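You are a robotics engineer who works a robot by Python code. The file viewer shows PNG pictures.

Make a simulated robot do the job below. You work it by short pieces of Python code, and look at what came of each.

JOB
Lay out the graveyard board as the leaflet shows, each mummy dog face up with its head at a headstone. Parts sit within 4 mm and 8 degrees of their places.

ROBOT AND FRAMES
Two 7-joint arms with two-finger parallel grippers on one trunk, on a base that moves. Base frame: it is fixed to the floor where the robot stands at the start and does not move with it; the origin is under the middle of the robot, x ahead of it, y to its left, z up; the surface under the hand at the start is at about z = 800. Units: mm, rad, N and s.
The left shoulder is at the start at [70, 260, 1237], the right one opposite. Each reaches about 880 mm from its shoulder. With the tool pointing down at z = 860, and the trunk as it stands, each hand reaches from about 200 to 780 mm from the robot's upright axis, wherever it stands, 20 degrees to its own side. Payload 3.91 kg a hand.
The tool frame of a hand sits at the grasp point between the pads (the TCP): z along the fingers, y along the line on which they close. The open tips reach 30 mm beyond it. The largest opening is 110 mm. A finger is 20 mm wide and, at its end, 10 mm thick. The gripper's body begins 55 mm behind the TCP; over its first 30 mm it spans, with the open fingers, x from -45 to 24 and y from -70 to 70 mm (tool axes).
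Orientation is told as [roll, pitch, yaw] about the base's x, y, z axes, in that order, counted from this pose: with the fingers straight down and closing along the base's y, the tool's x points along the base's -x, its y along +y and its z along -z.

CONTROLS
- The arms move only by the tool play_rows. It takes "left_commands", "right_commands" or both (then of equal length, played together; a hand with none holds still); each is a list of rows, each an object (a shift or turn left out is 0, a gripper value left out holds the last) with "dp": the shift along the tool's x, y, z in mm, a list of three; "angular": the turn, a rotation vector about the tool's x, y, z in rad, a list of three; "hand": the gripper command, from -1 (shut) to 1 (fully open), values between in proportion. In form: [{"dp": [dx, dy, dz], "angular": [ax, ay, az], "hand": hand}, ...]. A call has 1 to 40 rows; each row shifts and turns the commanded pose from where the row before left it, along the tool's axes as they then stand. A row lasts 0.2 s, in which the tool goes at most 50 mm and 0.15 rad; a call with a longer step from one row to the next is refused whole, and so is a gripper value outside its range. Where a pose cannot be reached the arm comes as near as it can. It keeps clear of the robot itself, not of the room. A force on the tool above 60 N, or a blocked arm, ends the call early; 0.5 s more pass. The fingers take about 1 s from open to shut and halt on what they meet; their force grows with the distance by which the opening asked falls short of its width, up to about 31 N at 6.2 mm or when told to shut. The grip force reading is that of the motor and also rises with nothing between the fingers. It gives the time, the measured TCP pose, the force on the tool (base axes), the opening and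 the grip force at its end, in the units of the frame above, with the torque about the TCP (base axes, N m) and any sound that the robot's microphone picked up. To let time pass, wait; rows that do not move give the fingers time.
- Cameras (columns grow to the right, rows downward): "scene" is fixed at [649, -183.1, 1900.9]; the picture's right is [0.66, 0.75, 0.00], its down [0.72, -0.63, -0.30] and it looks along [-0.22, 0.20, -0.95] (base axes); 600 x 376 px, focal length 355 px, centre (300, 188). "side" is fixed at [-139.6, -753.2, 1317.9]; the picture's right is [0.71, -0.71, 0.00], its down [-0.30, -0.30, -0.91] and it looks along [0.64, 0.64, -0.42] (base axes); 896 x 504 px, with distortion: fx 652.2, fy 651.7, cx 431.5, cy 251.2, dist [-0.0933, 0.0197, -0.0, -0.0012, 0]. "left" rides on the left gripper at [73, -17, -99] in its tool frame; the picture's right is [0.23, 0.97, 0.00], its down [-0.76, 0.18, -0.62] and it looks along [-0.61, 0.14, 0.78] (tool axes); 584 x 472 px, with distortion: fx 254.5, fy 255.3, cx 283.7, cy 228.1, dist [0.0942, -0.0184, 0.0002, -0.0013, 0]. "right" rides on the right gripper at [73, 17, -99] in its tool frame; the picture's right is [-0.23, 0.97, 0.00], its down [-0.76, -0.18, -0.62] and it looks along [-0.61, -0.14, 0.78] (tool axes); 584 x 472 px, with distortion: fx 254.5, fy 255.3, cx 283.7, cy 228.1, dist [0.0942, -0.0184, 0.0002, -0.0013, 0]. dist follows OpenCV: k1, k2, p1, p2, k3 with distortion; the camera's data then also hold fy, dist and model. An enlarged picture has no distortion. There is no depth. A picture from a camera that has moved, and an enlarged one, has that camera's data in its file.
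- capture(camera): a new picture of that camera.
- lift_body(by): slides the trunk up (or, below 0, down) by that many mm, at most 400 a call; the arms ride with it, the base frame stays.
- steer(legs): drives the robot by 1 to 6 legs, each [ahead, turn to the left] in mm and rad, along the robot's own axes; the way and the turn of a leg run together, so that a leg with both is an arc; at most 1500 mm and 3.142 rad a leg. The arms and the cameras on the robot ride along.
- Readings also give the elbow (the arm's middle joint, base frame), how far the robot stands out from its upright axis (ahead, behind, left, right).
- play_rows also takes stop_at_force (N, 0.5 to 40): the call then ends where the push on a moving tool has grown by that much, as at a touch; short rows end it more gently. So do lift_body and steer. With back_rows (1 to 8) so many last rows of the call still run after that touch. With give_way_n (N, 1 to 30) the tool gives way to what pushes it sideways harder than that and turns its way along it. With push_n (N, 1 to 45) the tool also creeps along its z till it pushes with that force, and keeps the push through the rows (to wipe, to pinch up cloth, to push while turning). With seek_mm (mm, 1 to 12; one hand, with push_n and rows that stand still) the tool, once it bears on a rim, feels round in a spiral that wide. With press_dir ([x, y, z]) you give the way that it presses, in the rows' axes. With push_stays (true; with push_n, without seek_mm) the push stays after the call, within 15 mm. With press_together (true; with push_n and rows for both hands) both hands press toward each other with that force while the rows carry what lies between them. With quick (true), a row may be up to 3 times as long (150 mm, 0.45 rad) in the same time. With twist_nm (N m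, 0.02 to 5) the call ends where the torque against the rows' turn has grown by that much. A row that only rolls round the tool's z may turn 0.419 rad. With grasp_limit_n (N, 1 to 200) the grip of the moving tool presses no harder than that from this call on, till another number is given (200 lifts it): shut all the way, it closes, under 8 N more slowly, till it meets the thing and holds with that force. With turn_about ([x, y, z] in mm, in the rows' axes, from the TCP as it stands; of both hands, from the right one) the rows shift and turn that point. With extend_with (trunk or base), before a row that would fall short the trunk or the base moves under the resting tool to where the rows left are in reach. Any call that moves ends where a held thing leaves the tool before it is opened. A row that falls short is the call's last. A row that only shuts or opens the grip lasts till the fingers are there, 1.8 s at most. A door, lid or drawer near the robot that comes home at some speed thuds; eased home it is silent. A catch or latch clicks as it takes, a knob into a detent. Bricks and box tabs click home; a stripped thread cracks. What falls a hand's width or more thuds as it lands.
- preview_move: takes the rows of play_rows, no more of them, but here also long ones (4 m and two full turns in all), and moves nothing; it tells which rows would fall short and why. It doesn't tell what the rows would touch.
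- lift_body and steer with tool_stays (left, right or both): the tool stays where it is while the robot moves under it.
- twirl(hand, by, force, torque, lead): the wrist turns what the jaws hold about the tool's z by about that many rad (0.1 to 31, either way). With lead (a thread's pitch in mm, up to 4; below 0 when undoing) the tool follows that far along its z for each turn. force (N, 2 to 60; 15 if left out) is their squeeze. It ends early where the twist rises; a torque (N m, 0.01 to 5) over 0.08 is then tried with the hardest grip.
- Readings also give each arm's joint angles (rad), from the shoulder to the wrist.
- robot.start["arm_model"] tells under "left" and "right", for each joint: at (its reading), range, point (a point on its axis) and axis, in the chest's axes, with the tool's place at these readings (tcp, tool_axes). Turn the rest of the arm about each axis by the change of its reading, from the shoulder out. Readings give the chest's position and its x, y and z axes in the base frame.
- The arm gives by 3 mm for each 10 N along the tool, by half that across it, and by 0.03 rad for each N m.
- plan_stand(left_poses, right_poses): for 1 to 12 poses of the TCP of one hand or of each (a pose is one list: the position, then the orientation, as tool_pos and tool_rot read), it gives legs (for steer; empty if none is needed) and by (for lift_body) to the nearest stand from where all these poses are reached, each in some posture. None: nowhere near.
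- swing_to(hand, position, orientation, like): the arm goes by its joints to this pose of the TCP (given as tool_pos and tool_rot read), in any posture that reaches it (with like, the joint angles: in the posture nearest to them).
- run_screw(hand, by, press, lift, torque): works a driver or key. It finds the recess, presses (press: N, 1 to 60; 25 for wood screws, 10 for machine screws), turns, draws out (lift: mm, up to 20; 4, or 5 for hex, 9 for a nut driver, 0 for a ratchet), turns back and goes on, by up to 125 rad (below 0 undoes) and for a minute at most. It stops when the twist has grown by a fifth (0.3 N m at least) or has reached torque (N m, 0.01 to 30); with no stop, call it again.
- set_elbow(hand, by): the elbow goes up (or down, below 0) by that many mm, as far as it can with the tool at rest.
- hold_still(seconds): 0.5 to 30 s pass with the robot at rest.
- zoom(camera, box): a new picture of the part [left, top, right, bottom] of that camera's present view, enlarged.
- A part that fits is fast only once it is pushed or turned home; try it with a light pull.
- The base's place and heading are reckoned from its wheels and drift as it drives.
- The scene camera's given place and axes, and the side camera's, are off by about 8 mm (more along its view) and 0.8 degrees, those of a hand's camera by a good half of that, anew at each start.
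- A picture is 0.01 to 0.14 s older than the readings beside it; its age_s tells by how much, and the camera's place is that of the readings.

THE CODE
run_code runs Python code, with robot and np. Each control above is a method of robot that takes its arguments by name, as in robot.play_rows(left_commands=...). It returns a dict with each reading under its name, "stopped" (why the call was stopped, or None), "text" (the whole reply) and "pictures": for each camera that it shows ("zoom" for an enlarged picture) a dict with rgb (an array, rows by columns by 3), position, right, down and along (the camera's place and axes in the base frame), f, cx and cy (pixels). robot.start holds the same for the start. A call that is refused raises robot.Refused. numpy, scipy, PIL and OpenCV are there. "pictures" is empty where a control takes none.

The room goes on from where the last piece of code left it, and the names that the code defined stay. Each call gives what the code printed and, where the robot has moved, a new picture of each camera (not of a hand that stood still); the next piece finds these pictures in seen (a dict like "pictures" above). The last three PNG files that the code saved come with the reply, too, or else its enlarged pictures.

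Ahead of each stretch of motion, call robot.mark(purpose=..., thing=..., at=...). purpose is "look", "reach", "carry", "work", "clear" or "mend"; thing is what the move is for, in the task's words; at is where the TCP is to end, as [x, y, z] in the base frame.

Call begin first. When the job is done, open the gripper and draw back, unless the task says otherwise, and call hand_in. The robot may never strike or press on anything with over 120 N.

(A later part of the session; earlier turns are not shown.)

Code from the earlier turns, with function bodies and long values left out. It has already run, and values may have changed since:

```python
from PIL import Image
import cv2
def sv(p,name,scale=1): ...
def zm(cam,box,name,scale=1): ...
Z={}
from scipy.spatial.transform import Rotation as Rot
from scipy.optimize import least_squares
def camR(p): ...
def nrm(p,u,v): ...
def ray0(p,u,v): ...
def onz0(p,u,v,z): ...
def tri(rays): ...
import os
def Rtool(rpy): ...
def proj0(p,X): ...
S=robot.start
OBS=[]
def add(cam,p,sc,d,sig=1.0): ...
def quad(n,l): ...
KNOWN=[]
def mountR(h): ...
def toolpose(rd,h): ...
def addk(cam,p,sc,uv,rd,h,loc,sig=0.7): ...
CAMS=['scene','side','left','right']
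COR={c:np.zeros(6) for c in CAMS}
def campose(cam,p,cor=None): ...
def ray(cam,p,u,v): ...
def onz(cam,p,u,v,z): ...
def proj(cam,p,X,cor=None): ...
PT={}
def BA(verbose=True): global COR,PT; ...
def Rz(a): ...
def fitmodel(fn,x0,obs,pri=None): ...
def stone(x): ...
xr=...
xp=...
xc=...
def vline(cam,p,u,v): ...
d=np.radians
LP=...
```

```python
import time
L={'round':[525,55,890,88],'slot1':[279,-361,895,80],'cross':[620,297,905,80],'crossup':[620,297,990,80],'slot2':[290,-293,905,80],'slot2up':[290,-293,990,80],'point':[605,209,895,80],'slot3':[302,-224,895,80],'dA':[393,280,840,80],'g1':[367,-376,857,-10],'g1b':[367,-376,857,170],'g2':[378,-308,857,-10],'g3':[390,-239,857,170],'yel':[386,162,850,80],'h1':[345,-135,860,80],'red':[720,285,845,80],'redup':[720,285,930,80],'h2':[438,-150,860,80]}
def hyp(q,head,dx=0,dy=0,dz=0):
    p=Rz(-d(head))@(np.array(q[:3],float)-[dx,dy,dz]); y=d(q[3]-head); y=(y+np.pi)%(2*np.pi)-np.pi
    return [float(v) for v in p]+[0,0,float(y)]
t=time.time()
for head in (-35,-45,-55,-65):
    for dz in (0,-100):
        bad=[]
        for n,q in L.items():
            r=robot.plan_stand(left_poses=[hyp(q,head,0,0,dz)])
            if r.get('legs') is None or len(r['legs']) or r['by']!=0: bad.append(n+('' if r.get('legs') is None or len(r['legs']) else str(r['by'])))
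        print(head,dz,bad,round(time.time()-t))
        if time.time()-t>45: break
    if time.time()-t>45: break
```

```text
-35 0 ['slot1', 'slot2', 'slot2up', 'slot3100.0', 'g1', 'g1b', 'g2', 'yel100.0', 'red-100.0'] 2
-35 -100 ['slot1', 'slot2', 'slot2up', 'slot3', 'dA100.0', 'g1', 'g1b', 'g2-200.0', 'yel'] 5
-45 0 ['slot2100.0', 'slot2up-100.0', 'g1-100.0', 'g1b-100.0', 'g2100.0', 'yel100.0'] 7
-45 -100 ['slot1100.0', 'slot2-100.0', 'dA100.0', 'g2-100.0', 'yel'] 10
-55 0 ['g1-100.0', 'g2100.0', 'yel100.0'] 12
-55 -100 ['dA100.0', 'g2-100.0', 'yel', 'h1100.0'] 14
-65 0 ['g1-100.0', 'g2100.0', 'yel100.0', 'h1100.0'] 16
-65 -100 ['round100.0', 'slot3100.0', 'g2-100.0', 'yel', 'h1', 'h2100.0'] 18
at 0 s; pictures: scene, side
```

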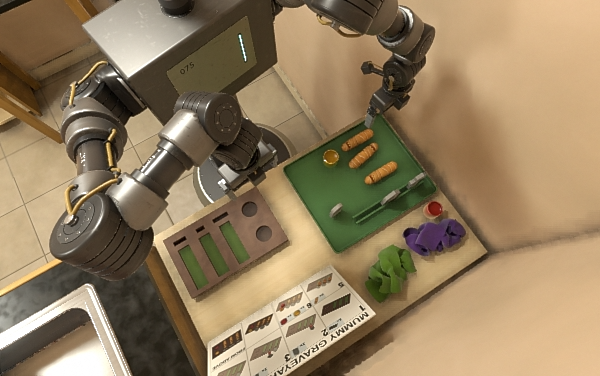

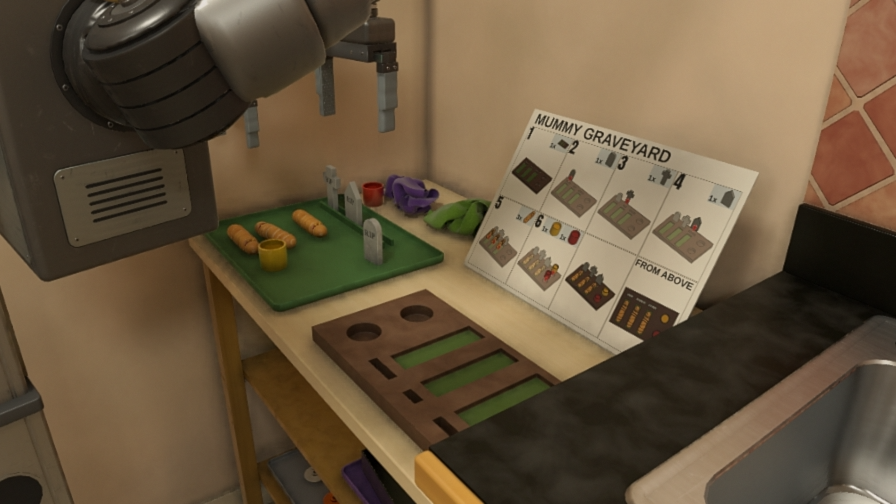

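```python
AM=S['arm_model']
def rod(a,t):
    K=np.array([[0,-a[2],a[1]],[a[2],0,-a[0]],[-a[1],a[0],0]]);return np.eye(3)+np.sin(t)*K+(1-np.cos(t))*K@K
AMn={h:dict(at=np.array(m['at']),pt=np.array(m['point']),ax=np.array(m['axis'])/np.linalg.norm(m['axis'],axis=1)[:,None],tcp=np.array(m['tcp']),R=np.array(m['tool_axes']).T,lo=np.array(m['range'])[:,0],hi=np.array(m['range'])[:,1]) for h,m in AM.items()}
def fk(h,q):
    m=AMn[h];R=np.eye(3);t=np.zeros(3);pts=[];axs=[]
    for i in range(7):
        p=R@m['pt'][i]+t;a=R@m['ax'][i];pts.append(p);axs.append(a)
        Q=rod(a,q[i]-m['at'][i]);R=Q@R;t=Q@(t-p)+p
    return R@m['tcp']+t,R@m['R'],np.array(pts),np.array(axs)
def ik(h,P,R,q0,it=60,null=None):
    m=AMn[h];q=np.array(q0,float)
    for k in range(it):
        p,r,pts,axs=fk(h,q)
        e=np.r_[(P-p)/300,Rot.from_matrix(R@r.T).as_rotvec()]
        if np.linalg.norm(e)<1e-4 and (null is None or k>3): break
        J=np.vstack([np.cross(axs,p-pts).T/300,axs.T]);free=np.ones(7)
        for _ in range(3):
            Jf=J*free;Ji=Jf.T@np.linalg.inv(Jf@Jf.T+1e-4*np.eye(6));dq=Ji@e
            if null is not None and k<2: dq+=(np.eye(7)-Ji@Jf)@(free*null(q))
            v=((q+dq>m['hi'])&(q>=m['hi']-1e-6))|((q+dq<m['lo'])&(q<=m['lo']+1e-6))
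            if not v.any(): break
            free[v]=0
        dq*=min(1,0.4/max(np.abs(dq).max(),1e-9));q=np.clip(q+dq,m['lo'],m['hi'])
    return q,np.linalg.norm(e)
def walld(p): return (340+(944-p[0])*0.1727-p[1])*0.985
rng=np.random.default_rng(0)
def sols(h,q,head,dz=0,dx=0,dy=0,n=25):
    B=Rz(d(head));o=np.array([dx,dy,1237+dz]);P=B.T@(np.array(q[:3])-o);R=B.T@Rtool([0,0,d(q[3])]);m=AMn[h];out=[]
    for i in range(n):
        s,e=ik(h,P,R,rng.uniform(m['lo'],m['hi']),30)
        if e<1e-3: out.append((s,B@fk(h,s)[2][3]+o))
    return out
for head in (-50,):
    for n,q in L.items():
        o=sols('left',q,head)
        o.sort(key=lambda s:s[0][2])
        print(head,n,len(o))
        for s in ([o[0],o[len(o)//2],o[-1]] if o else []): print('    ',s[0],s[1].round(),round(walld(s[1])))
r=robot.preview_move(left_commands=[{'dp':[-50,-100,0],'angular':[0,0,1.5]}]);print(r['text'],r.keys())
```

```text
-50 round 13
     [ 2.03  1.27 -2.56  2.36 -1.07 -0.28 -1.35] [ 598.  246. 1270.] 151
     [-1.15  1.85  0.63  2.36 -1.1  -0.28 -1.35] [ 598.  250. 1265.] 148
     [ 2.03  0.35  2.57  2.36  0.39 -0.3  -1.42] [ 564.  -42. 1368.] 441
-50 slot1 4
     [ 1.95 -0.31 -2.47  1.7  -0.53  0.25 -0.48] [ 361. -231. 1346.] 661
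     [ 1.65 -0.09 -1.99  1.62 -1.14  0.06 -0.73] [ 436. -213. 1256.] 632
     [ 1.45 -0.04 -1.68  1.56 -1.47 -0.12 -0.84] [ 448. -203. 1190.] 619
-50 cross 9
     [ 1.34  1.96 -1.72  1.89 -1.2  -0.03 -2.52] [ 450.  432. 1258.] -7
     [-0.92  2.29 -1.13  1.94  0.55  0.11 -2.04] [ 598.  163. 1365.] 233
     [ 2.76  1.01  2.04  1.95 -0.02  0.14 -2.2 ] [ 552.  268. 1397.] 137
-50 crossup 15
     [-1.15  2.49 -1.49  1.98  1.13  0.17 -1.96] [ 605.   79. 1350.] 314
     [ 1.19  2.02 -1.35  1.95 -1.39  0.1  -2.48] [ 434.  437. 1295.] -9
     [ 2.97  0.82  1.94  2.02 -0.1   0.28 -2.22] [ 506.  265. 1467.] 149
-50 slot2 3
     [ 2.01 -0.21 -2.47  1.97 -0.52  0.09 -0.43] [ 389. -211. 1370.] 637
     [ 1.97 -0.17 -2.4   1.97 -0.61  0.07 -0.45] [ 404. -208. 1360.] 632
     [ 1.68  0.03 -1.97  1.93 -1.16 -0.03 -0.58] [ 475. -186. 1267.] 598
-50 slot2up 2
     [ 2.33 -0.29 -2.56  2.05 -0.24  0.26 -0.34] [ 328. -178. 1465.] 615
     [ 1.73  0.09 -1.7   1.99 -1.41  0.1  -0.54] [ 489. -172. 1292.] 581
     [ 1.73  0.09 -1.7   1.99 -1.41  0.1  -0.54] [ 489. -172. 1292.] 581
-50 point 12
     [ 1.32  1.8  -1.7   2.05 -1.21 -0.12 -2.22] [ 496.  397. 1247.] 20
     [ 1.45  0.42  1.79  2.04  1.46 -0.17 -1.76] [ 596.  -22. 1191.] 416
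     [ 2.63  0.99  2.36  2.09 -0.18 -0.01 -2.04] [ 567.  240. 1391.] 162
-50 slot3 2
     [ 1.84  0.02 -2.27  2.18 -0.84 -0.14 -0.43] [ 469. -181. 1319.] 594
     [ 1.47  0.2  -1.76  2.16 -1.45 -0.2  -0.48] [ 519. -145. 1194.] 550
     [ 1.47  0.2  -1.76  2.16 -1.45 -0.2  -0.48] [ 519. -145. 1194.] 550
-50 dA 8
     [ 1.29  2.12 -2.37  2.44 -0.65 -0.59 -2.49] [ 386.  465. 1265.] -28
     [ 2.96  1.34  1.5   2.43  0.3  -0.6  -2.63] [ 537.  349. 1294.] 61
     [ 1.28  1.02  2.39  2.46  1.31 -0.53 -2.77] [ 607.  199. 1164.] 196
-50 g1 2
     [ 1.82 -0.18 -2.57  1.51 -0.54  0.3  -2.28] [ 412. -220. 1303.] 642
     [ 1.82 -0.18 -2.57  1.51 -0.54  0.3  -2.29] [ 412. -220. 1303.] 642
     [ 1.82 -0.18 -2.57  1.51 -0.54  0.3  -2.29] [ 412. -220. 1303.] 642
-50 g1b 5
     [ 1.81 -0.17 -2.54  1.51 -0.57  0.29  0.84] [ 417. -218. 1299.] 640
     [ 1.53  0.03 -1.95  1.4  -1.19  0.02  0.5 ] [ 475. -186. 1210.] 598
     [ 1.37  0.07 -1.64  1.32 -1.44 -0.18  0.38] [ 478. -174. 1158.] 586
-50 g2 8
     [ 1.86 -0.06 -2.57  1.77 -0.54  0.11 -2.27] [ 449. -195. 1319.] 611
     [ 1.75  0.06 -2.33  1.75 -0.81  0.05 -2.38] [ 488. -174. 1283.] 584
     [ 1.51  0.2  -1.91  1.7  -1.23 -0.1  -2.53] [ 522. -143. 1205.] 548
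-50 g3 4
     [ 1.48  0.36 -1.88  1.95 -1.28 -0.2   0.69] [ 559.  -94. 1194.] 493
     [ 1.44  0.37 -1.82  1.94 -1.34 -0.22  0.68] [ 560.  -90. 1182.] 489
     [ 1.38  0.39 -1.73  1.93 -1.42 -0.25  0.67] [ 559.  -84. 1163.] 483
-50 yel 0
-50 h1 5
     [ 1.82  0.1  -2.57  2.36 -0.64 -0.4  -0.53] [ 501. -157. 1305.] 565
     [ 1.81  0.12 -2.54  2.36 -0.67 -0.4  -0.53] [ 506. -154. 1300.] 561
     [ 1.45  0.4  -1.95  2.36 -1.35 -0.38 -0.5 ] [ 565.  -80. 1181.] 479
-50 red 15
     [ 2.07  1.72 -2.44  1.37 -1.19  0.01 -2.76] [ 520.  371. 1199.] 41
     [ 0.15  1.69 -0.92  1.45 -0.82  0.2  -2.55] [ 544.  345. 1260.] 63
     [ 2.53  1.25  2.53  1.5  -0.33  0.33 -2.27] [ 575.  286. 1307.] 116
-50 redup 13
     [ 1.6   1.75 -1.75  1.45 -1.43  0.01 -2.73] [ 510.  384. 1230.] 30
     [ 0.38  1.83 -0.97  1.55 -1.    0.25 -2.56] [ 523.  361. 1309.] 51
     [ 2.68  1.03  2.27  1.63 -0.17  0.43 -2.17] [ 563.  256. 1386.] 147
-50 h2 5
     [ 1.85  0.38 -2.57  2.18 -0.67 -0.22 -0.89] [ 565.  -76. 1309.] 474
     [ 1.43  0.65 -1.84  2.16 -1.33 -0.28 -0.95] [ 604.    3. 1186.] 390
     [ 1.33  0.66 -1.69  2.15 -1.45 -0.3  -0.96] [ 602.   12. 1159.] 381
left hand would fall short: row 1 (row 1: the arm would meet the robot's body; short by 98.0 mm and 1.309 rad; another posture of the arm reaches the last pose; with extend_with the robot looks for a place from which the rows are in reach) dict_keys(['stopped', 'text', 'left hand would fall short', 'pictures'])
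at 0 s; pictures: scene, side
```

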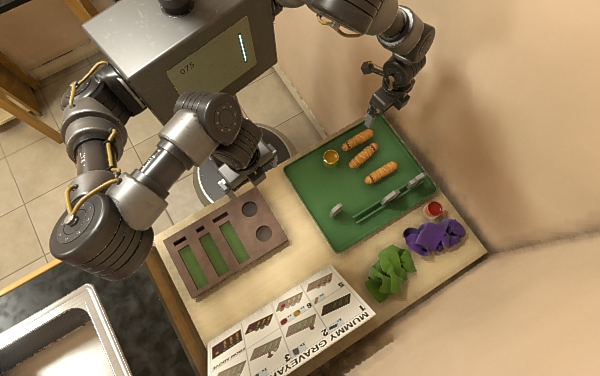

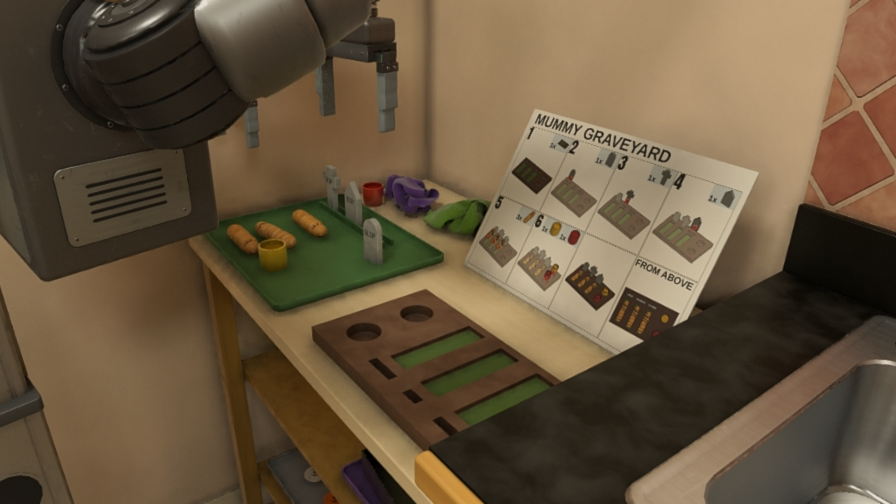

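```python
def ony(cam,p,u,v,y):
    o,dd=ray(cam,p,u,v);return o+dd*(y-o[1])/dd[1]
sp=S['pictures']['side'];sc=S['pictures']['scene']
print('trunk',ony('side',sp,217,228,-175),ony('side',sp,42,281,-175),[onz('scene',sc,u,v,1340) for u,v in [(132,80),(82,24)]],[onz('scene',sc,u,v,1060) for u,v in [(277,66)]])
def ik3(h,P,q3,q0,zdir=np.array([0,0,-1.]),it=25):
    m=AMn[h];q=np.array(q0,float);q[2]=q3;idx=[0,1,3,4,5]
    for k in range(it):
        p,r,pts,axs=fk(h,q)
        e=np.r_[(P-p)/300,zdir-r[:,2]]
        if np.linalg.norm(e)<1e-3: break
        J=np.vstack([np.cross(axs,p-pts).T/300,np.cross(axs,r[:,2]).T])[:,idx]
        dq=np.linalg.solve(J.T@J+1e-3*np.eye(5),J.T@e);dq*=min(1,0.5/np.abs(dq).max());q[idx]+=dq
    mg=np.minimum(q-m['lo'],m['hi']-q)[:6]
    return q,(mg.min() if np.linalg.norm(e)<2e-3 else -9),pts[3],int(mg.argmin())+1
L['dAup']=[393,280,900,80];L['yelup']=[386,162,900,80];L['slot3up']=[302,-224,950,80];L['slot2up']=[290,-293,955,80];L['h1up']=[345,-135,900,80]
def evalstand(h,sgn,x,y,head,dz,keys):
    B=Rz(d(head));o=np.array([x,y,1237+dz]);out={}
    for n in keys:
        P=B.T@(np.array(L[n][:3])-o);best=None;q=[1.9,0.4,0,1.9,sgn*0.7,0,0]
        for q3 in (2.45,2.2,1.9,1.6):
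            q_,mg,el,j=ik3(h,P,sgn*q3,q)
            if mg>-9:q=q_
            if best is None or mg>best[0]: best=(round(float(mg),2),j,round(walld(B@el+o)))
        out[n]=best
    return out
keys=['cross','slot1','slot2','slot2up','slot3up','dA','dAup','g1','yelup','h1up','red']
for st in [(-100,0,-75,0),(-100,0,-85,0),(-100,-70,-70,0),(-100,-70,-80,0),(-50,0,-80,0),(-150,0,-80,-50),(-150,60,-80,0)]:
    print('Lin',st,evalstand('left',1,*st,keys))
for st in [(-26,-150,-40,0),(-35,-200,-45,0),(-70,-130,-45,0)]:
    print('Lout',st,evalstand('left',-1,*st,keys))
for st in [(0,0,35,0),(0,0,50,50),(17,100,30,0),(-50,60,60,0)]:
    print('Rout',st,evalstand('right',-1,*st,keys))
```

```text
trunk [ 129.7  -175.   1057.96] [ -39.25 -175.   1058.85] [array([ 156.91, -170.96, 1340.  ]), array([ -13.11, -173.87, 1340.  ])] [array([ 142.15,  162.91, 1060.  ])]
Lin (-100, 0, -75, 0) {'cross': (0.22, 5, 319), 'slot1': (-0.06, 2, 836), 'slot2': (0.02, 2, 831), 'slot2up': (0.02, 2, 813), 'slot3up': (-0.02, 4, 800), 'dA': (0.39, 5, 282), 'dAup': (0.17, 5, 300), 'g1': (0.12, 3, 827), 'yelup': (0.08, 4, 373), 'h1up': (-0.06, 4, 735), 'red': (0.48, 4, 245)}
Lin (-100, 0, -85, 0) {'cross': (0.25, 5, 315), 'slot1': (0.12, 3, 878), 'slot2': (0.1, 4, 868), 'slot2up': (0.03, 4, 841), 'slot3up': (-0.13, 4, 807), 'dA': (0.37, 3, 294), 'dAup': (0.25, 5, 310), 'g1': (0.3, 2, 883), 'yelup': (0.16, 5, 402), 'h1up': (-0.11, 4, 672), 'red': (-9.0, 4, 257)}
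Lin (-100, -70, -70, 0) {'cross': (0.2, 5, 318), 'slot1': (-0.13, 2, 883), 'slot2': (0.0, 2, 876), 'slot2up': (0.0, 2, 858), 'slot3up': (-0.14, 4, 830), 'dA': (0.39, 5, 296), 'dAup': (0.17, 5, 313), 'g1': (0.12, 3, 870), 'yelup': (0.18, 4, 384), 'h1up': (-0.13, 4, 718), 'red': (0.3, 4, 258)}
Lin (-100, -70, -80, 0) {'cross': (0.27, 5, 312), 'slot1': (0.12, 3, 925), 'slot2': (-0.04, 4, 908), 'slot2up': (-0.11, 4, 881), 'slot3up': (-0.24, 4, 817), 'dA': (0.37, 3, 307), 'dAup': (0.27, 5, 322), 'g1': (0.24, 2, 926), 'yelup': (0.15, 5, 408), 'h1up': (-0.15, 4, 586), 'red': (-9.0, 4, 309)}
Lin (-50, 0, -80, 0) {'cross': (0.15, 5, 325), 'slot1': (-0.11, 2, 848), 'slot2': (-0.03, 2, 850), 'slot2up': (-0.02, 2, 830), 'slot3up': (-0.16, 4, 829), 'dA': (0.37, 3, 247), 'dAup': (0.23, 5, 263), 'g1': (0.12, 3, 851), 'yelup': (-0.0, 4, 338), 'h1up': (-0.22, 4, 755), 'red': (0.14, 5, 290)}
Lin (-150, 0, -80, -50) {'cross': (0.04, 5, 303), 'slot1': (0.12, 3, 839), 'slot2': (0.17, 4, 849), 'slot2up': (0.14, 4, 824), 'slot3up': (-0.01, 4, 734), 'dA': (0.2, 5, 337), 'dAup': (-0.03, 5, 347), 'g1': (0.32, 2, 851), 'yelup': (0.0, 5, 452), 'h1up': (-0.03, 4, 586), 'red': (-9.0, 4, 291)}
Lin (-150, 60, -80, 0) {'cross': (0.2, 5, 305), 'slot1': (0.12, 3, 801), 'slot2': (0.12, 2, 810), 'slot2up': (0.12, 2, 797), 'slot3up': (0.18, 4, 786), 'dA': (0.45, 5, 305), 'dAup': (0.21, 5, 329), 'g1': (0.31, 2, 799), 'yelup': (0.17, 4, 405), 'h1up': (0.13, 4, 749), 'red': (0.12, 3, 233)}
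Lout (-26, -150, -40, 0) {'cross': (0.29, 5, 109), 'slot1': (0.31, 2, 694), 'slot2': (0.21, 4, 657), 'slot2up': (0.15, 4, 650), 'slot3up': (-0.04, 4, 645), 'dA': (0.4, 4, 148), 'dAup': (-1.16, 5, 177), 'g1': (0.37, 3, 641), 'yelup': (0.02, 4, 108), 'h1up': (-0.12, 4, 522), 'red': (0.4, 5, 188)}
Lout (-35, -200, -45, 0) {'cross': (-0.23, 5, 184), 'slot1': (0.21, 4, 738), 'slot2': (0.0, 4, 738), 'slot2up': (-0.07, 4, 727), 'slot3up': (-0.26, 4, 694), 'dA': (0.25, 2, 150), 'dAup': (0.09, 2, 156), 'g1': (0.37, 3, 663), 'yelup': (0.09, 5, 150), 'h1up': (-0.27, 4, 521), 'red': (0.37, 3, 265)}
Lout (-70, -130, -45, 0) {'cross': (0.32, 5, 130), 'slot1': (0.37, 3, 673), 'slot2': (0.25, 4, 628), 'slot2up': (0.19, 4, 620), 'slot3up': (0.0, 4, 601), 'dA': (0.46, 4, 175), 'dAup': (-1.04, 5, 167), 'g1': (0.37, 3, 627), 'yelup': (0.09, 4, 124), 'h1up': (-0.05, 4, 471), 'red': (0.37, 3, 237)}
Rout (0, 0, 35, 0) {'cross': (0.12, 3, 318), 'slot1': (-0.83, 5, 860), 'slot2': (-0.46, 4, 778), 'slot2up': (-0.79, 4, 940), 'slot3up': (-9.0, 4, 794), 'dA': (0.27, 2, 316), 'dAup': (0.28, 2, 321), 'g1': (0.14, 4, 948), 'yelup': (0.37, 3, 377), 'h1up': (-0.35, 4, 521), 'red': (-9.0, 3, 313)}
Rout (0, 0, 50, 50) {'cross': (0.37, 3, 310), 'slot1': (-0.35, 5, 723), 'slot2': (-0.17, 5, 681), 'slot2up': (-0.28, 4, 708), 'slot3up': (-0.4, 4, 659), 'dA': (0.37, 3, 266), 'dAup': (0.37, 3, 267), 'g1': (0.1, 2, 938), 'yelup': (0.31, 4, 319), 'h1up': (-1.18, 5, 558), 'red': (-9.0, 3, 276)}
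Rout (17, 100, 30, 0) {'cross': (0.37, 3, 315), 'slot1': (-1.25, 5, 844), 'slot2': (-1.16, 5, 813), 'slot2up': (-1.2, 5, 830), 'slot3up': (-0.66, 4, 723), 'dA': (0.35, 2, 275), 'dAup': (0.35, 2, 278), 'g1': (0.34, 4, 882), 'yelup': (0.21, 4, 342), 'h1up': (-0.35, 4, 660), 'red': (-9.0, 4, 279)}
Rout (-50, 60, 60, 0) {'cross': (0.37, 3, 313), 'slot1': (-0.56, 6, 643), 'slot2': (-0.43, 6, 615), 'slot2up': (-1.75, 4, 638), 'slot3up': (-0.36, 5, 602), 'dA': (0.37, 3, 245), 'dAup': (0.33, 4, 252), 'g1': (0.03, 2, 816), 'yelup': (0.0, 4, 309), 'h1up': (-0.55, 5, 519), 'red': (0.37, 3, 277)}
at 0 s; pictures: none, as the robot has not moved
```

```python
p=zm('scene',[0,0,330,250],'a.png',2)
for n,u,v,z in [('cab',45,78,0),('cab',95,55,0),('leg',62,135,0),('leg',35,108,0),('wallfoot',277,72,0),('wallfoot',322,135,0),('legtop',0,95,450),('counterfront',55,262,900),('counterfront',0,293,900),('counter edge',140,262,900),('counter edge',200,376,900)]:
    print(n,onz('scene',sc,u,v,z))
p=zm('side',[0,200,450,504],'b.png',1.3)
p=zm('scene',[270,0,450,140],'c.png',2)
```

```text
a.png 1.50 times; it has an f, cx and cy of its own (376, 600, 3)
cab [-1393.67  -530.82    -0.  ]
cab [-1330.93  -206.44     0.  ]
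leg [-979.32 -651.02    0.  ]
leg [-1246.99  -682.07     0.  ]
wallfoot [-462.7   576.92    0.  ]
wallfoot [ 40.75 496.03   0.  ]
legtop [-969.49 -654.26  450.  ]
counterfront [ 120.45 -644.93  900.  ]
counterfront [  94.15 -799.98  900.  ]
counter edge [ 277.82 -466.69  900.  ]
counter edge [ 617.62 -511.87  900.  ]
b.png 1.58 times; it has an f, cx and cy of its own (506, 896, 3)
c.png 2.69 times; it has an f, cx and cy of its own (376, 600, 3)
at 0 s; pictures: a.png, b.png, c.png
```

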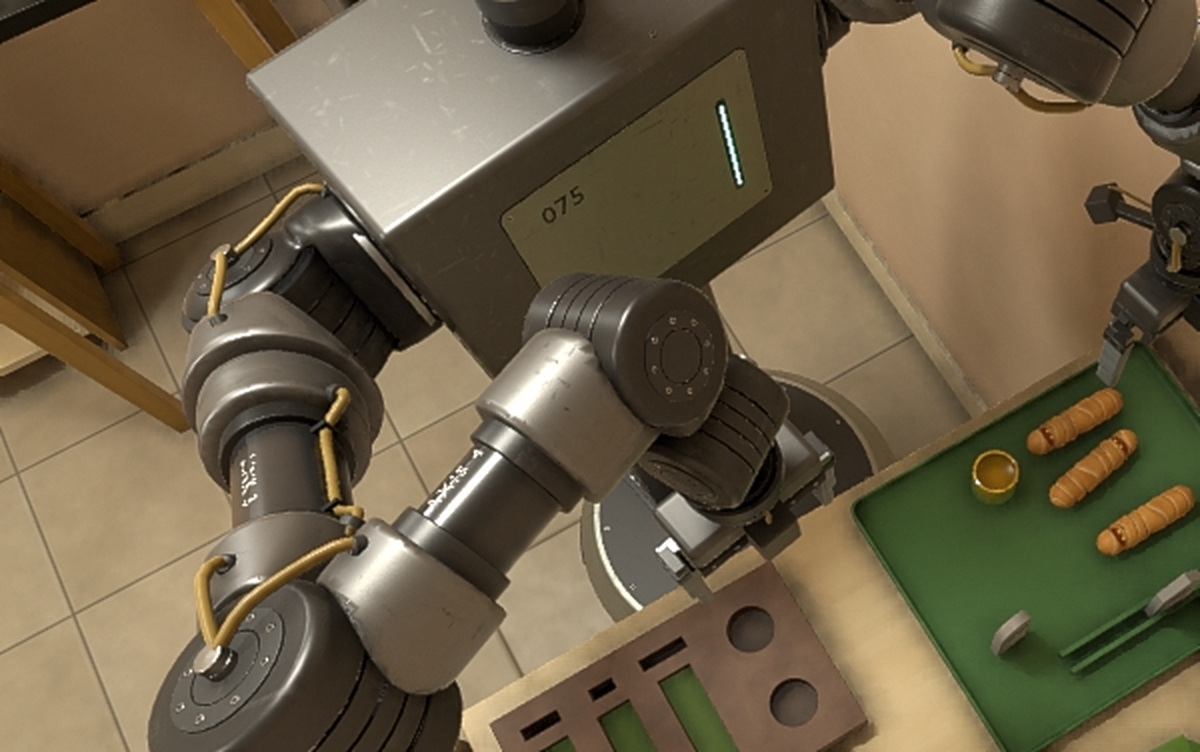

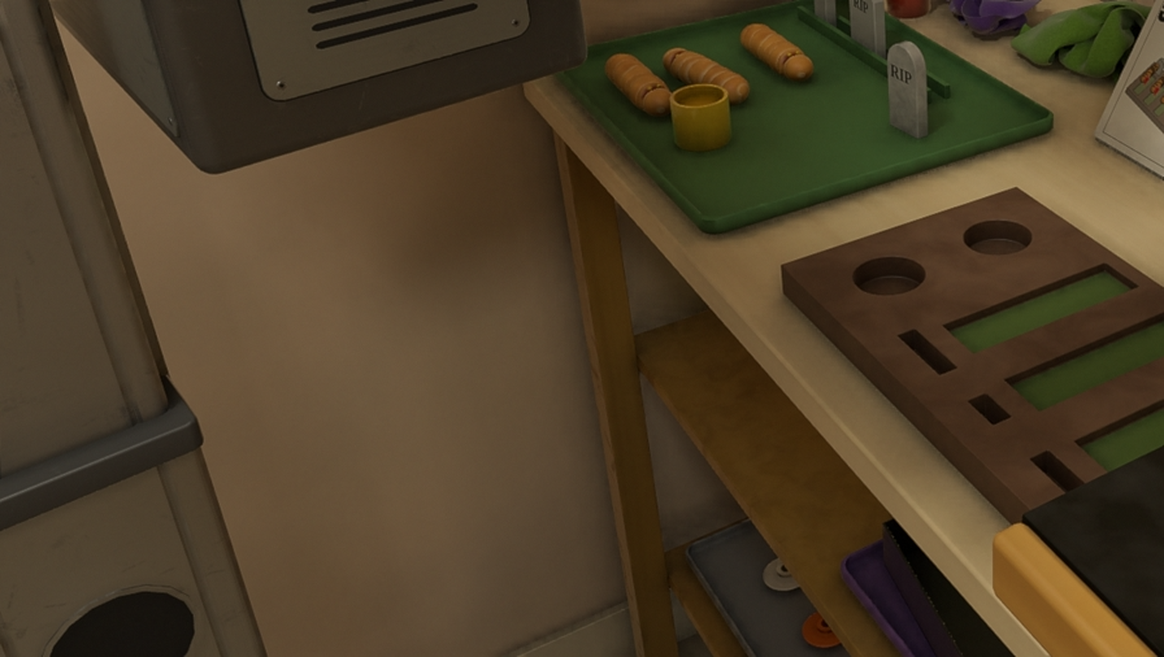

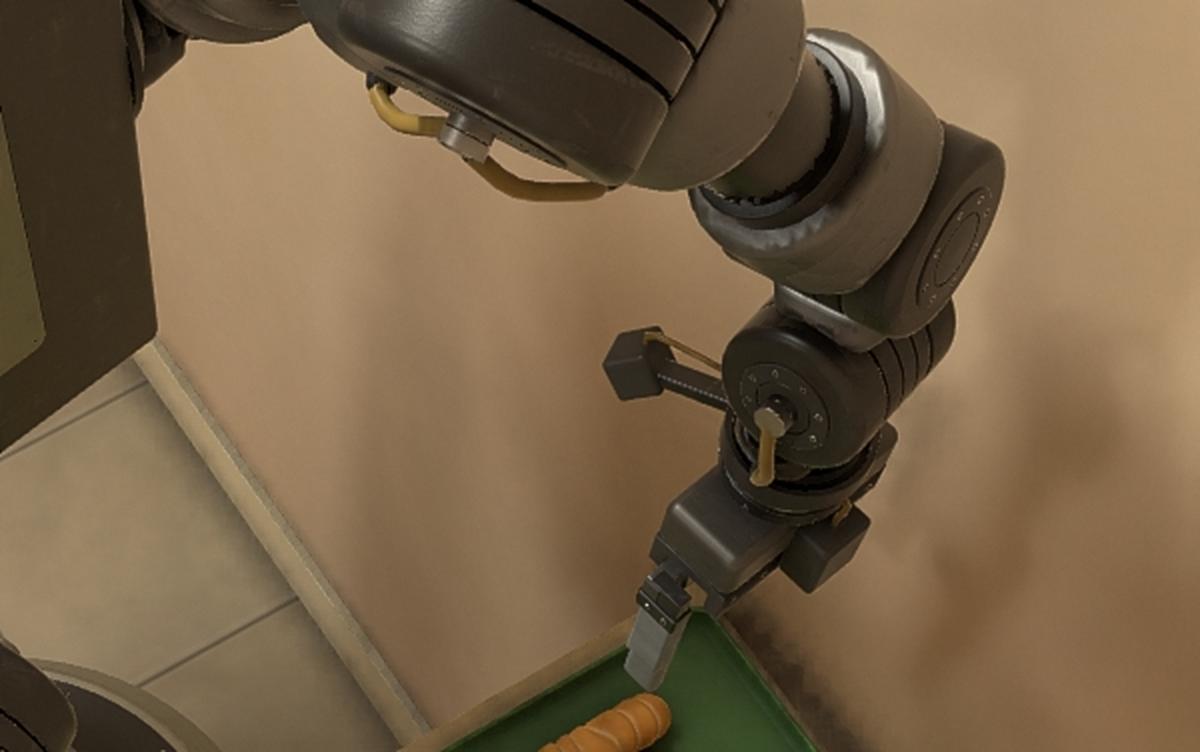

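```python
def RT(yaw,tilt=0):
    # yaw deg; tilt deg about closing axis, + moves the wrist toward the camera side
    return Rtool([0,0,d(yaw)])@Rot.from_euler('y',-d(tilt)).as_matrix()
def rows_from(P,R,poses):
    rows=[]
    for p,r in poses:
        rows.append({'dp':[float(v) for v in R.T@(np.array(p)-P)],'angular':[float(v) for v in Rot.from_matrix(R.T@r).as_rotvec()]});P,R=np.array(p,float),r
    return rows
def prev(st,tour):
    x,y,head,dz=st;B=Rz(d(head));o=np.array([x,y,dz])
    P,R=toolpose(S,'left');Pw=B@P+o
    first=np.array(tour[0][:3]);y0=tour[0][3]-360
    pre=[]
    for f in (.25,.5,.75):
        q=Pw+(first-Pw)*f+np.array([90,-60,0])*4*f*(1-f); pre.append([*q,head+(y0-head)*f])
    T=pre+tour
    rows=rows_from(P,R,[(B.T@(np.array(t[:3])-o),B.T@RT(*t[3:])) for t in T])
    r=robot.preview_move(left_commands=rows)
    return r['text'][:420]
via=[450,-150,950,80]
t1=[[525,55,950,88],[525,55,890,88],[525,55,940,88],via,[279,-361,940,80],[279,-361,890,80],[279,-361,950,80],via,[620,297,960,80],[620,297,905,80],[620,297,950,80],[520,250,950,80],via,[290,-293,950,80],[290,-293,905,80],[290,-293,955,80],via,[302,-224,950,80],[302,-224,895,80]]
t2=[[525,55,950,88],[393,280,900,80],[393,280,838,80],[393,280,920,80],[500,50,920,60],[480,-200,920,20],[367,-376,900,-10],[367,-376,857,-10],[367,-376,920,-10],[378,-308,900,-10],[378,-308,857,-10],[480,-200,920,80],[390,-239,910,170],[390,-239,857,170]]
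t3=[[525,55,950,88],[386,162,900,80],[386,162,855,80],[386,162,900,80],[420,0,900,80],[345,-135,900,80],[345,-135,860,80],[345,-135,910,80],[550,50,910,80],[720,285,900,80],[720,285,850,80],[720,285,900,80],[550,50,910,80],[438,-150,900,80],[438,-150,860,80]]
for st in [(-150,60,-80,0),(-130,80,-80,0),(-120,100,-78,0)]:
    for t in (t1,t2,t3): print(st,prev(st,t))
```

```text
(-150, 60, -80, 0) every row is in reach
(-150, 60, -80, 0) every row is in reach
(-150, 60, -80, 0) every row is in reach
(-130, 80, -80, 0) every row is in reach
(-130, 80, -80, 0) every row is in reach
(-130, 80, -80, 0) every row is in reach
(-120, 100, -78, 0) every row is in reach
(-120, 100, -78, 0) every row is in reach
(-120, 100, -78, 0) every row is in reach
at 0 s; pictures: scene, side
```

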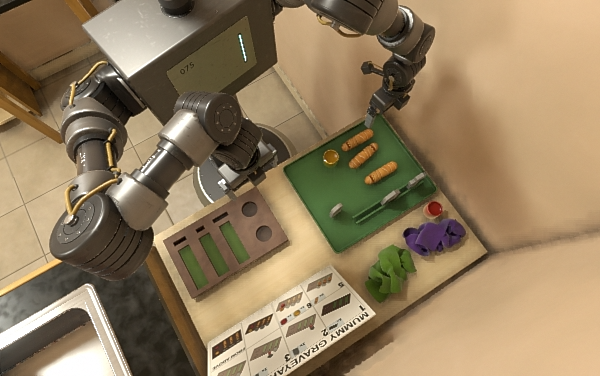

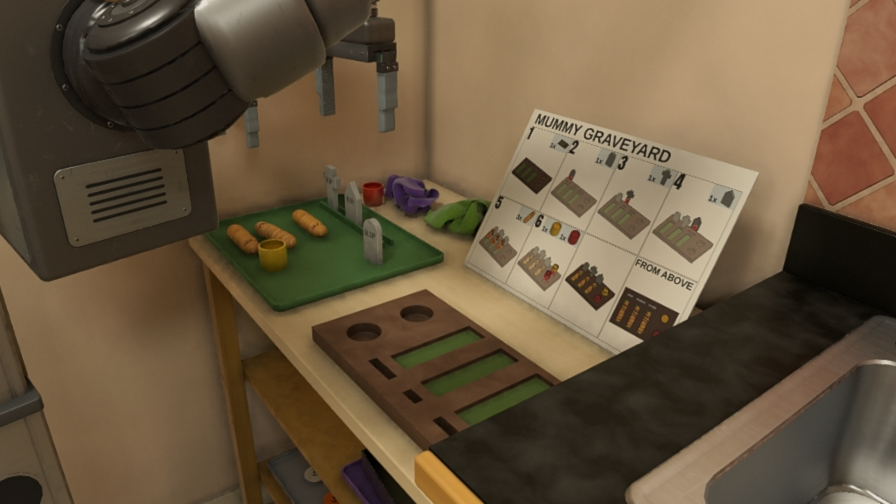

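```python
def ortho(cam,p,c,z,yaw,w,h,s):
    # top view on plane z: picture up = +x' , left = +y' (axes turned by yaw deg), s px/mm
    jj,ii=np.meshgrid(np.arange(int(w*s)),np.arange(int(h*s)))
    a=(h*s/2-ii)/s;b=(w*s/2-jj)/s
    X=np.stack([a,b,0*a],-1).reshape(-1,3)@Rz(d(yaw)).T+[c[0],c[1],z]
    uv=proj(cam,p,X).reshape(ii.shape+(2,)).astype(np.float32)-0.5
    return cv2.remap(np.asarray(p['rgb']).astype(np.uint8),uv[...,0],uv[...,1],cv2.INTER_CUBIC)
def grid(im,s,step=10,col=(0,255,255)):
    im=im.copy();h,w=im.shape[:2];o=im.copy()
    for k in range(-30,31):
        cv2.line(o,(int(w/2+k*step*s),0),(int(w/2+k*step*s),h),col if k else (255,0,0),1);cv2.line(o,(0,int(h/2+k*step*s)),(w,int(h/2+k*step*s)),col if k else (255,0,0),1)
    return cv2.addWeighted(im,0.65,o,0.35,0)
def dogmask(p):
    a=np.asarray(p['rgb']).astype(float);return ((a[...,0]>a[...,1]*1.15)&(a[...,0]>60)).astype(np.uint8)
def dograys(cam,p,c):
    m=cv2.morphologyEx(dogmask(p),cv2.MORPH_OPEN,np.ones((2,2),np.uint8)) if False else dogmask(p)
    n,lab=cv2.connectedComponents(m);u,v=proj(cam,p,c)[0].astype(int)
    cs,_=cv2.findContours((lab==lab[v,u]).astype(np.uint8),cv2.RETR_EXTERNAL,cv2.CHAIN_APPROX_NONE);cc=max(cs,key=len)[:,0][::2]+0.5
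    return [ray(cam,p,*q) for q in cc]
def fitdog(rays,x0):
    O=np.array([r[0] for r in rays]);D=np.array([r[1] for r in rays])
    def res(x):
        c=x[:3];a=np.array([np.cos(d(x[3])),np.sin(d(x[3])),0]);hl=x[4]/2-x[5]
        w=c-O;w=w-D*(w*D).sum(1)[:,None];ap=a-D*(D@a)[:,None];t=np.clip(-(w*ap).sum(1)/(ap*ap).sum(1),-hl,hl)
        return np.linalg.norm(w+t[:,None]*ap,axis=1)-x[5]
    s=least_squares(res,x0,loss='soft_l1');return s.x,np.std(s.fun)
Z['sc_dogs']=zm('scene',[325,120,415,192],'x.png');os.remove('x.png')
DOG={}
for n,c,vs in [('A',[393,278,817,80],[('scene','sc_dogs'),('left','l_tray')]),('B',[446,254,817,90],[('scene','sc_dogs'),('left','l_tray')]),('C',[528,254,817,80],[('scene','sc_dogs'),('right','r_tray')])]:
    rs=sum([dograys(cm,Z[k],c[:3]) for cm,k in vs],[]);DOG[n],e=fitdog(rs,c+[115,14]);print(n,DOG[n],e)
# board frame
BY=np.degrees(np.arctan2(*(PT['Bc']-PT['Bb']+PT['Bd']-PT['Ba'])[[1,0]]));v=(PT['Bb']-PT['Ba']+PT['Bc']-PT['Bd']);print(BY,np.degrees(np.arctan2(v[1],v[0]))-90)
BY=-9.68;BC=np.mean([PT['B'+c] for c in 'abcd'],0)
for n in ['B','s1','s2','s3','g1','g2','g3']:
    q=np.array([Rz(d(-BY))@(PT[n+c]-BC) for c in 'abcd']);print(n,np.mean([PT[n+c] for c in 'abcd'],0),q.mean(0)[:2],(q[2,0]+q[3,0]-q[0,0]-q[1,0])/2,(q[1,1]+q[2,1]-q[0,1]-q[3,1])/2)
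def depth(X,uv):
    o,dd=ray('side',Z['sd_board'],uv[0]/1.5,uv[1]/1.5);t=((X-o)[:2]@dd[:2])/(dd[:2]@dd[:2]);return (o+t*dd)[2]
print('grave floor',depth(PT['g2c'],(951,308)),depth(PT['g1c'],(1107,417)),'table',depth(PT['Bb'],(148,260)),'hole floor',depth(onz('side',Z['sd_board'],370/1.5,182/1.5,825.25),(371,224)))
print('slot floor',tri([ray('right',Z['r_board'],590/2,229/2),(PT['s3a'],np.array([0,0,1.]))]),tri([ray('right',Z['r_board'],214/2,251/2),(PT['s1a'],np.array([0,0,1.]))]))
ims=[grid(ortho(c,Z[k],[392,-143],825.25,BY,80,170,5),5) for c,k in [('scene','sc_board'),('right','r_board'),('side','sd_board')]]
Image.fromarray(np.hstack(ims)).save('a.png')
```

```text
x.png 5.22 times; it has an f, cx and cy of its own (376, 600, 3)
A [394.22 276.49 819.66  80.08 119.33  15.28] 0.7520932637709214
B [447.8  253.41 818.85  89.76 119.36  15.27] 0.8022966117588592
C [527.7  252.94 818.8   80.17 118.95  15.32] 0.7064629319016269
-9.60771363661801 -9.676254025025926
B [ 367.28 -255.08  825.25] [ 0. -0.] 197.74956127624873 326.93938730385094
s1 [ 278.6  -361.55  825.25] [ -69.52 -119.86] 12.628399679071222 40.72583158297478
s2 [ 290.09 -293.04  825.27] [-69.71 -50.4 ] 12.665666154942969 26.899813693466147
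s3 [ 301.88 -224.05  825.27] [-69.69  19.59] 12.779742600640347 50.70087280260352
g1 [ 366.89 -376.5   825.24] [  20.03 -119.76] 132.67530325516586 36.48644184279419
g2 [ 378.53 -307.9   825.25] [ 19.97 -50.18] 132.49409717396458 36.72302728187172
g3 [ 390.13 -239.17  825.25] [19.85 19.53] 132.70461509115427 36.84389319023551
grave floor 819.2190639615824 819.019759694118 table 801.72919850346 hole floor 808.6560545562963
slot floor (array([ 292.34, -248.  ,  805.64]), [1.1, 1.1]) (array([ 269.86, -380.5 ,  805.81]), [0.9, 0.9])
at 0 s; pictures: a.png
```

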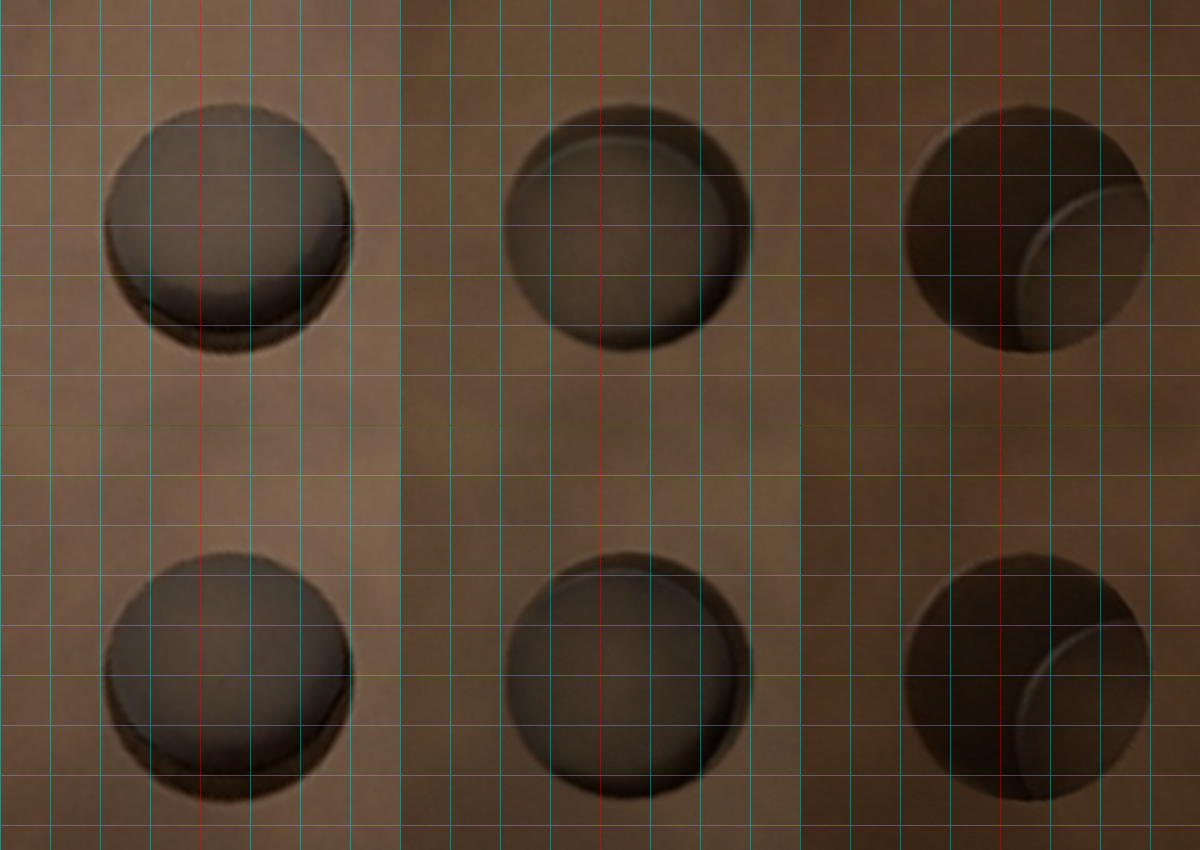

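```python
H1=np.array([392,-143,825.25])+Rz(d(BY))@[-50.3,-5.7,0];H2=np.array([392,-143,825.25])+Rz(d(BY))@[39.3,-5.7,0];print(H1,H2)
robot.mark(purpose='reach',thing='round headstone',at=[525,55,888])
r=robot.steer(legs=[[-180,-1.396]]);print(r['text']);RD=r
Z['l1_board']=zm('left',[0,0,584,330],'a.png',2)
```

```text
[ 341.46 -140.16  825.25] [ 429.78 -155.23  825.25]
time_s: 3.9
left_tool_pos: [257.6, -248.6, 1024.0]
left_tool_rot: [-0.003, -0.002, -1.391]
left_force: [0.5, 0.5, 0.7]
left_ft_torque: [-0.02, 0.01, 0.0]
left_grip_width: 110.1
left_grasp_force: 0.1
left_joint angles: [2.321, -0.283, 2.536, 2.25, 0.627, 0.199, 3.009]
left_elbow: [100.9, -209.7, 1472.6]
right_tool_pos: [-160.0, -276.9, 1140.9]
right_tool_rot: [0.001, 0.0, -1.389]
right_force: [0.0, 0.0, 1.3]
right_ft_torque: [0.0, 0.02, 0.0]
right_grip_width: 110.2
right_grasp_force: 0.0
right_joint angles: [2.039, 0.3, -1.471, 2.246, -1.461, 0.496, -2.716]
right_elbow: [-394.6, -342.9, 1409.3]
trunk travel left (down, up): [-747.0, 193.0]
robot x, y, heading: [-127.9, 110.2, -1.391]
stands out: [480.0, 284.0, 387.0, 410.0]
chest position: [-129.4, 108.3, 1237.8]
chest axes: [[0.182, -0.9833, -0.0006], [0.9833, 0.182, -0.0005], [0.0006, -0.0005, 1.0]]
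a.png 1.08 times; it has an f, cx and cy of its own (475, 584, 3)
at 4 s; pictures: scene, right, left, side, a.png
```

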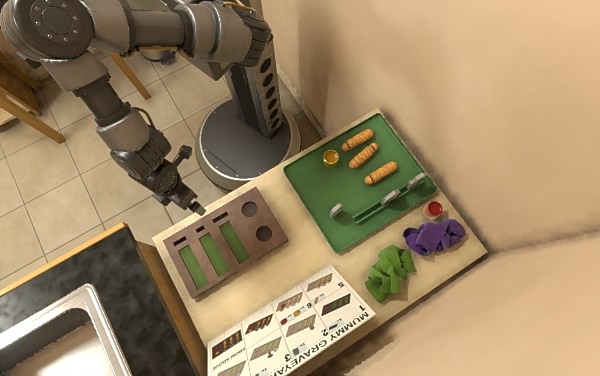

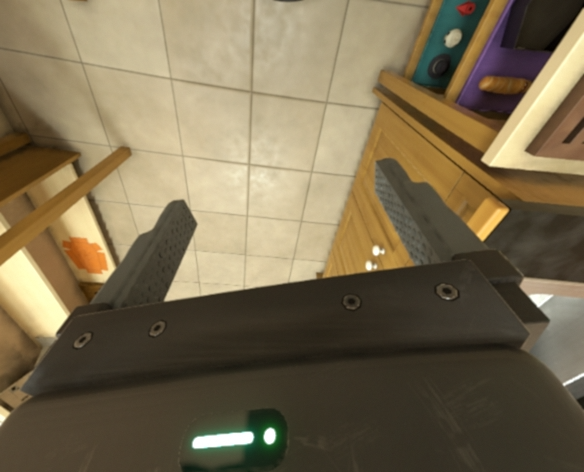

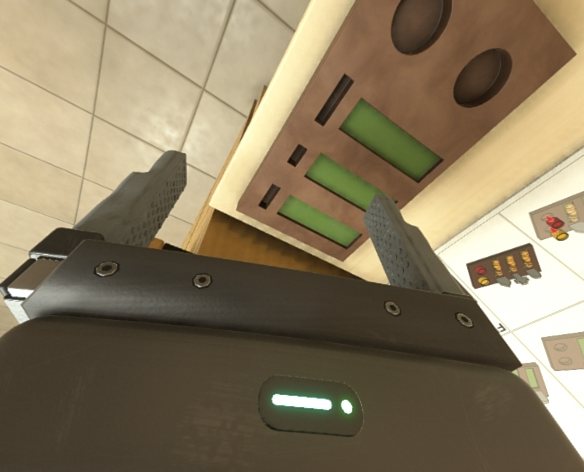

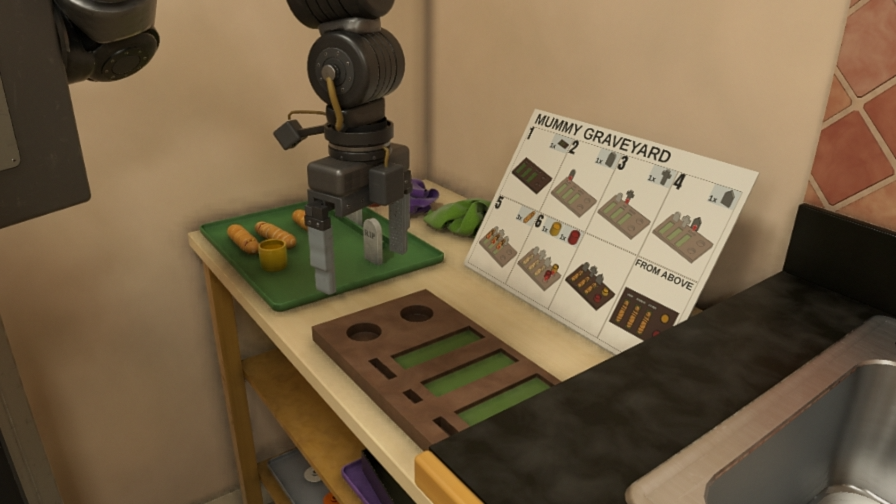

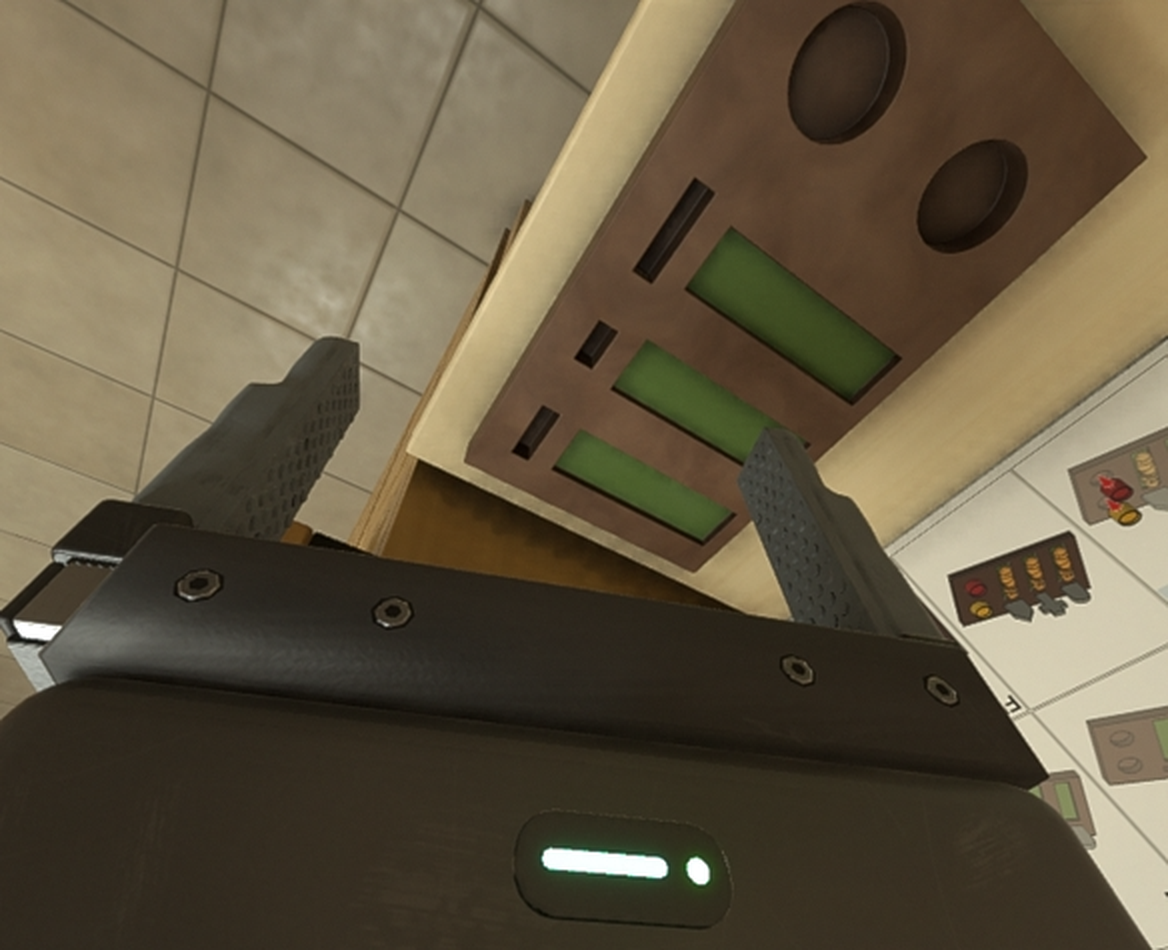

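```python
Z['l1_b2']=zm('left',[225,60,455,265],'a.png',2)
Z['sd1_h']=zm('side',[295,195,425,300],'b.png',1.5)
for n in ['s1a','s1b','s2a','s3a','s3b','s3c','g3c','g3d','g1d','g1a']: print(n,proj('left',Z['l1_b2'],PT[n])[0]*2)
P,R=toolpose(RD,'left');print(R.T@(Z['l1_b2']['position']-P),np.degrees(Rot.from_matrix(mountR('left').T@R.T@camR(Z['l1_b2'])).as_rotvec()))
for x in (10,-10):
    for y in (55,-55): print(x,y,proj('side',Z['sd1_h'],P+R@[x,y,30])[0]*1.5)
r=robot.capture(camera='left');print(r['text'],r.keys(),r['pictures']['left']['position'],Z['l1_b2']['position'])
print(seen['side']['position'],seen['scene']['position'])
```

```text
a.png 2.40 times; it has an f, cx and cy of its own (475, 584, 3)
b.png 4.79 times; it has an f, cx and cy of its own (506, 896, 3)
s1a [189.4  672.31]
s1b [258.67 570.3 ]
s2a [326.86 469.05]
s3a [456.84 277.15]
s3b [596.17  73.89]
s3c [640.04 109.54]
g3c [1049.38  474.64]
g3d [939.45 578.73]
g1d [611.33 882.68]
g1a [278.64 711.28]
[ 73.71 -17.15 -99.5 ] [ 0.05 -0.01  0.13]
10 55 [865.12 389.63]
10 -55 [397.41 647.54]
-10 55 [962.94 419.84]
-10 -55 [500.07 685.37]
taken dict_keys(['stopped', 'text', 'taken', 'pictures']) [ 227.8 -178.9 1123.4] [ 227.8 -178.9 1123.4]
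[-139.7 -753.2 1317.9] [ 649.  -183.2 1900.9]
at 4 s; pictures: a.png, b.png
```

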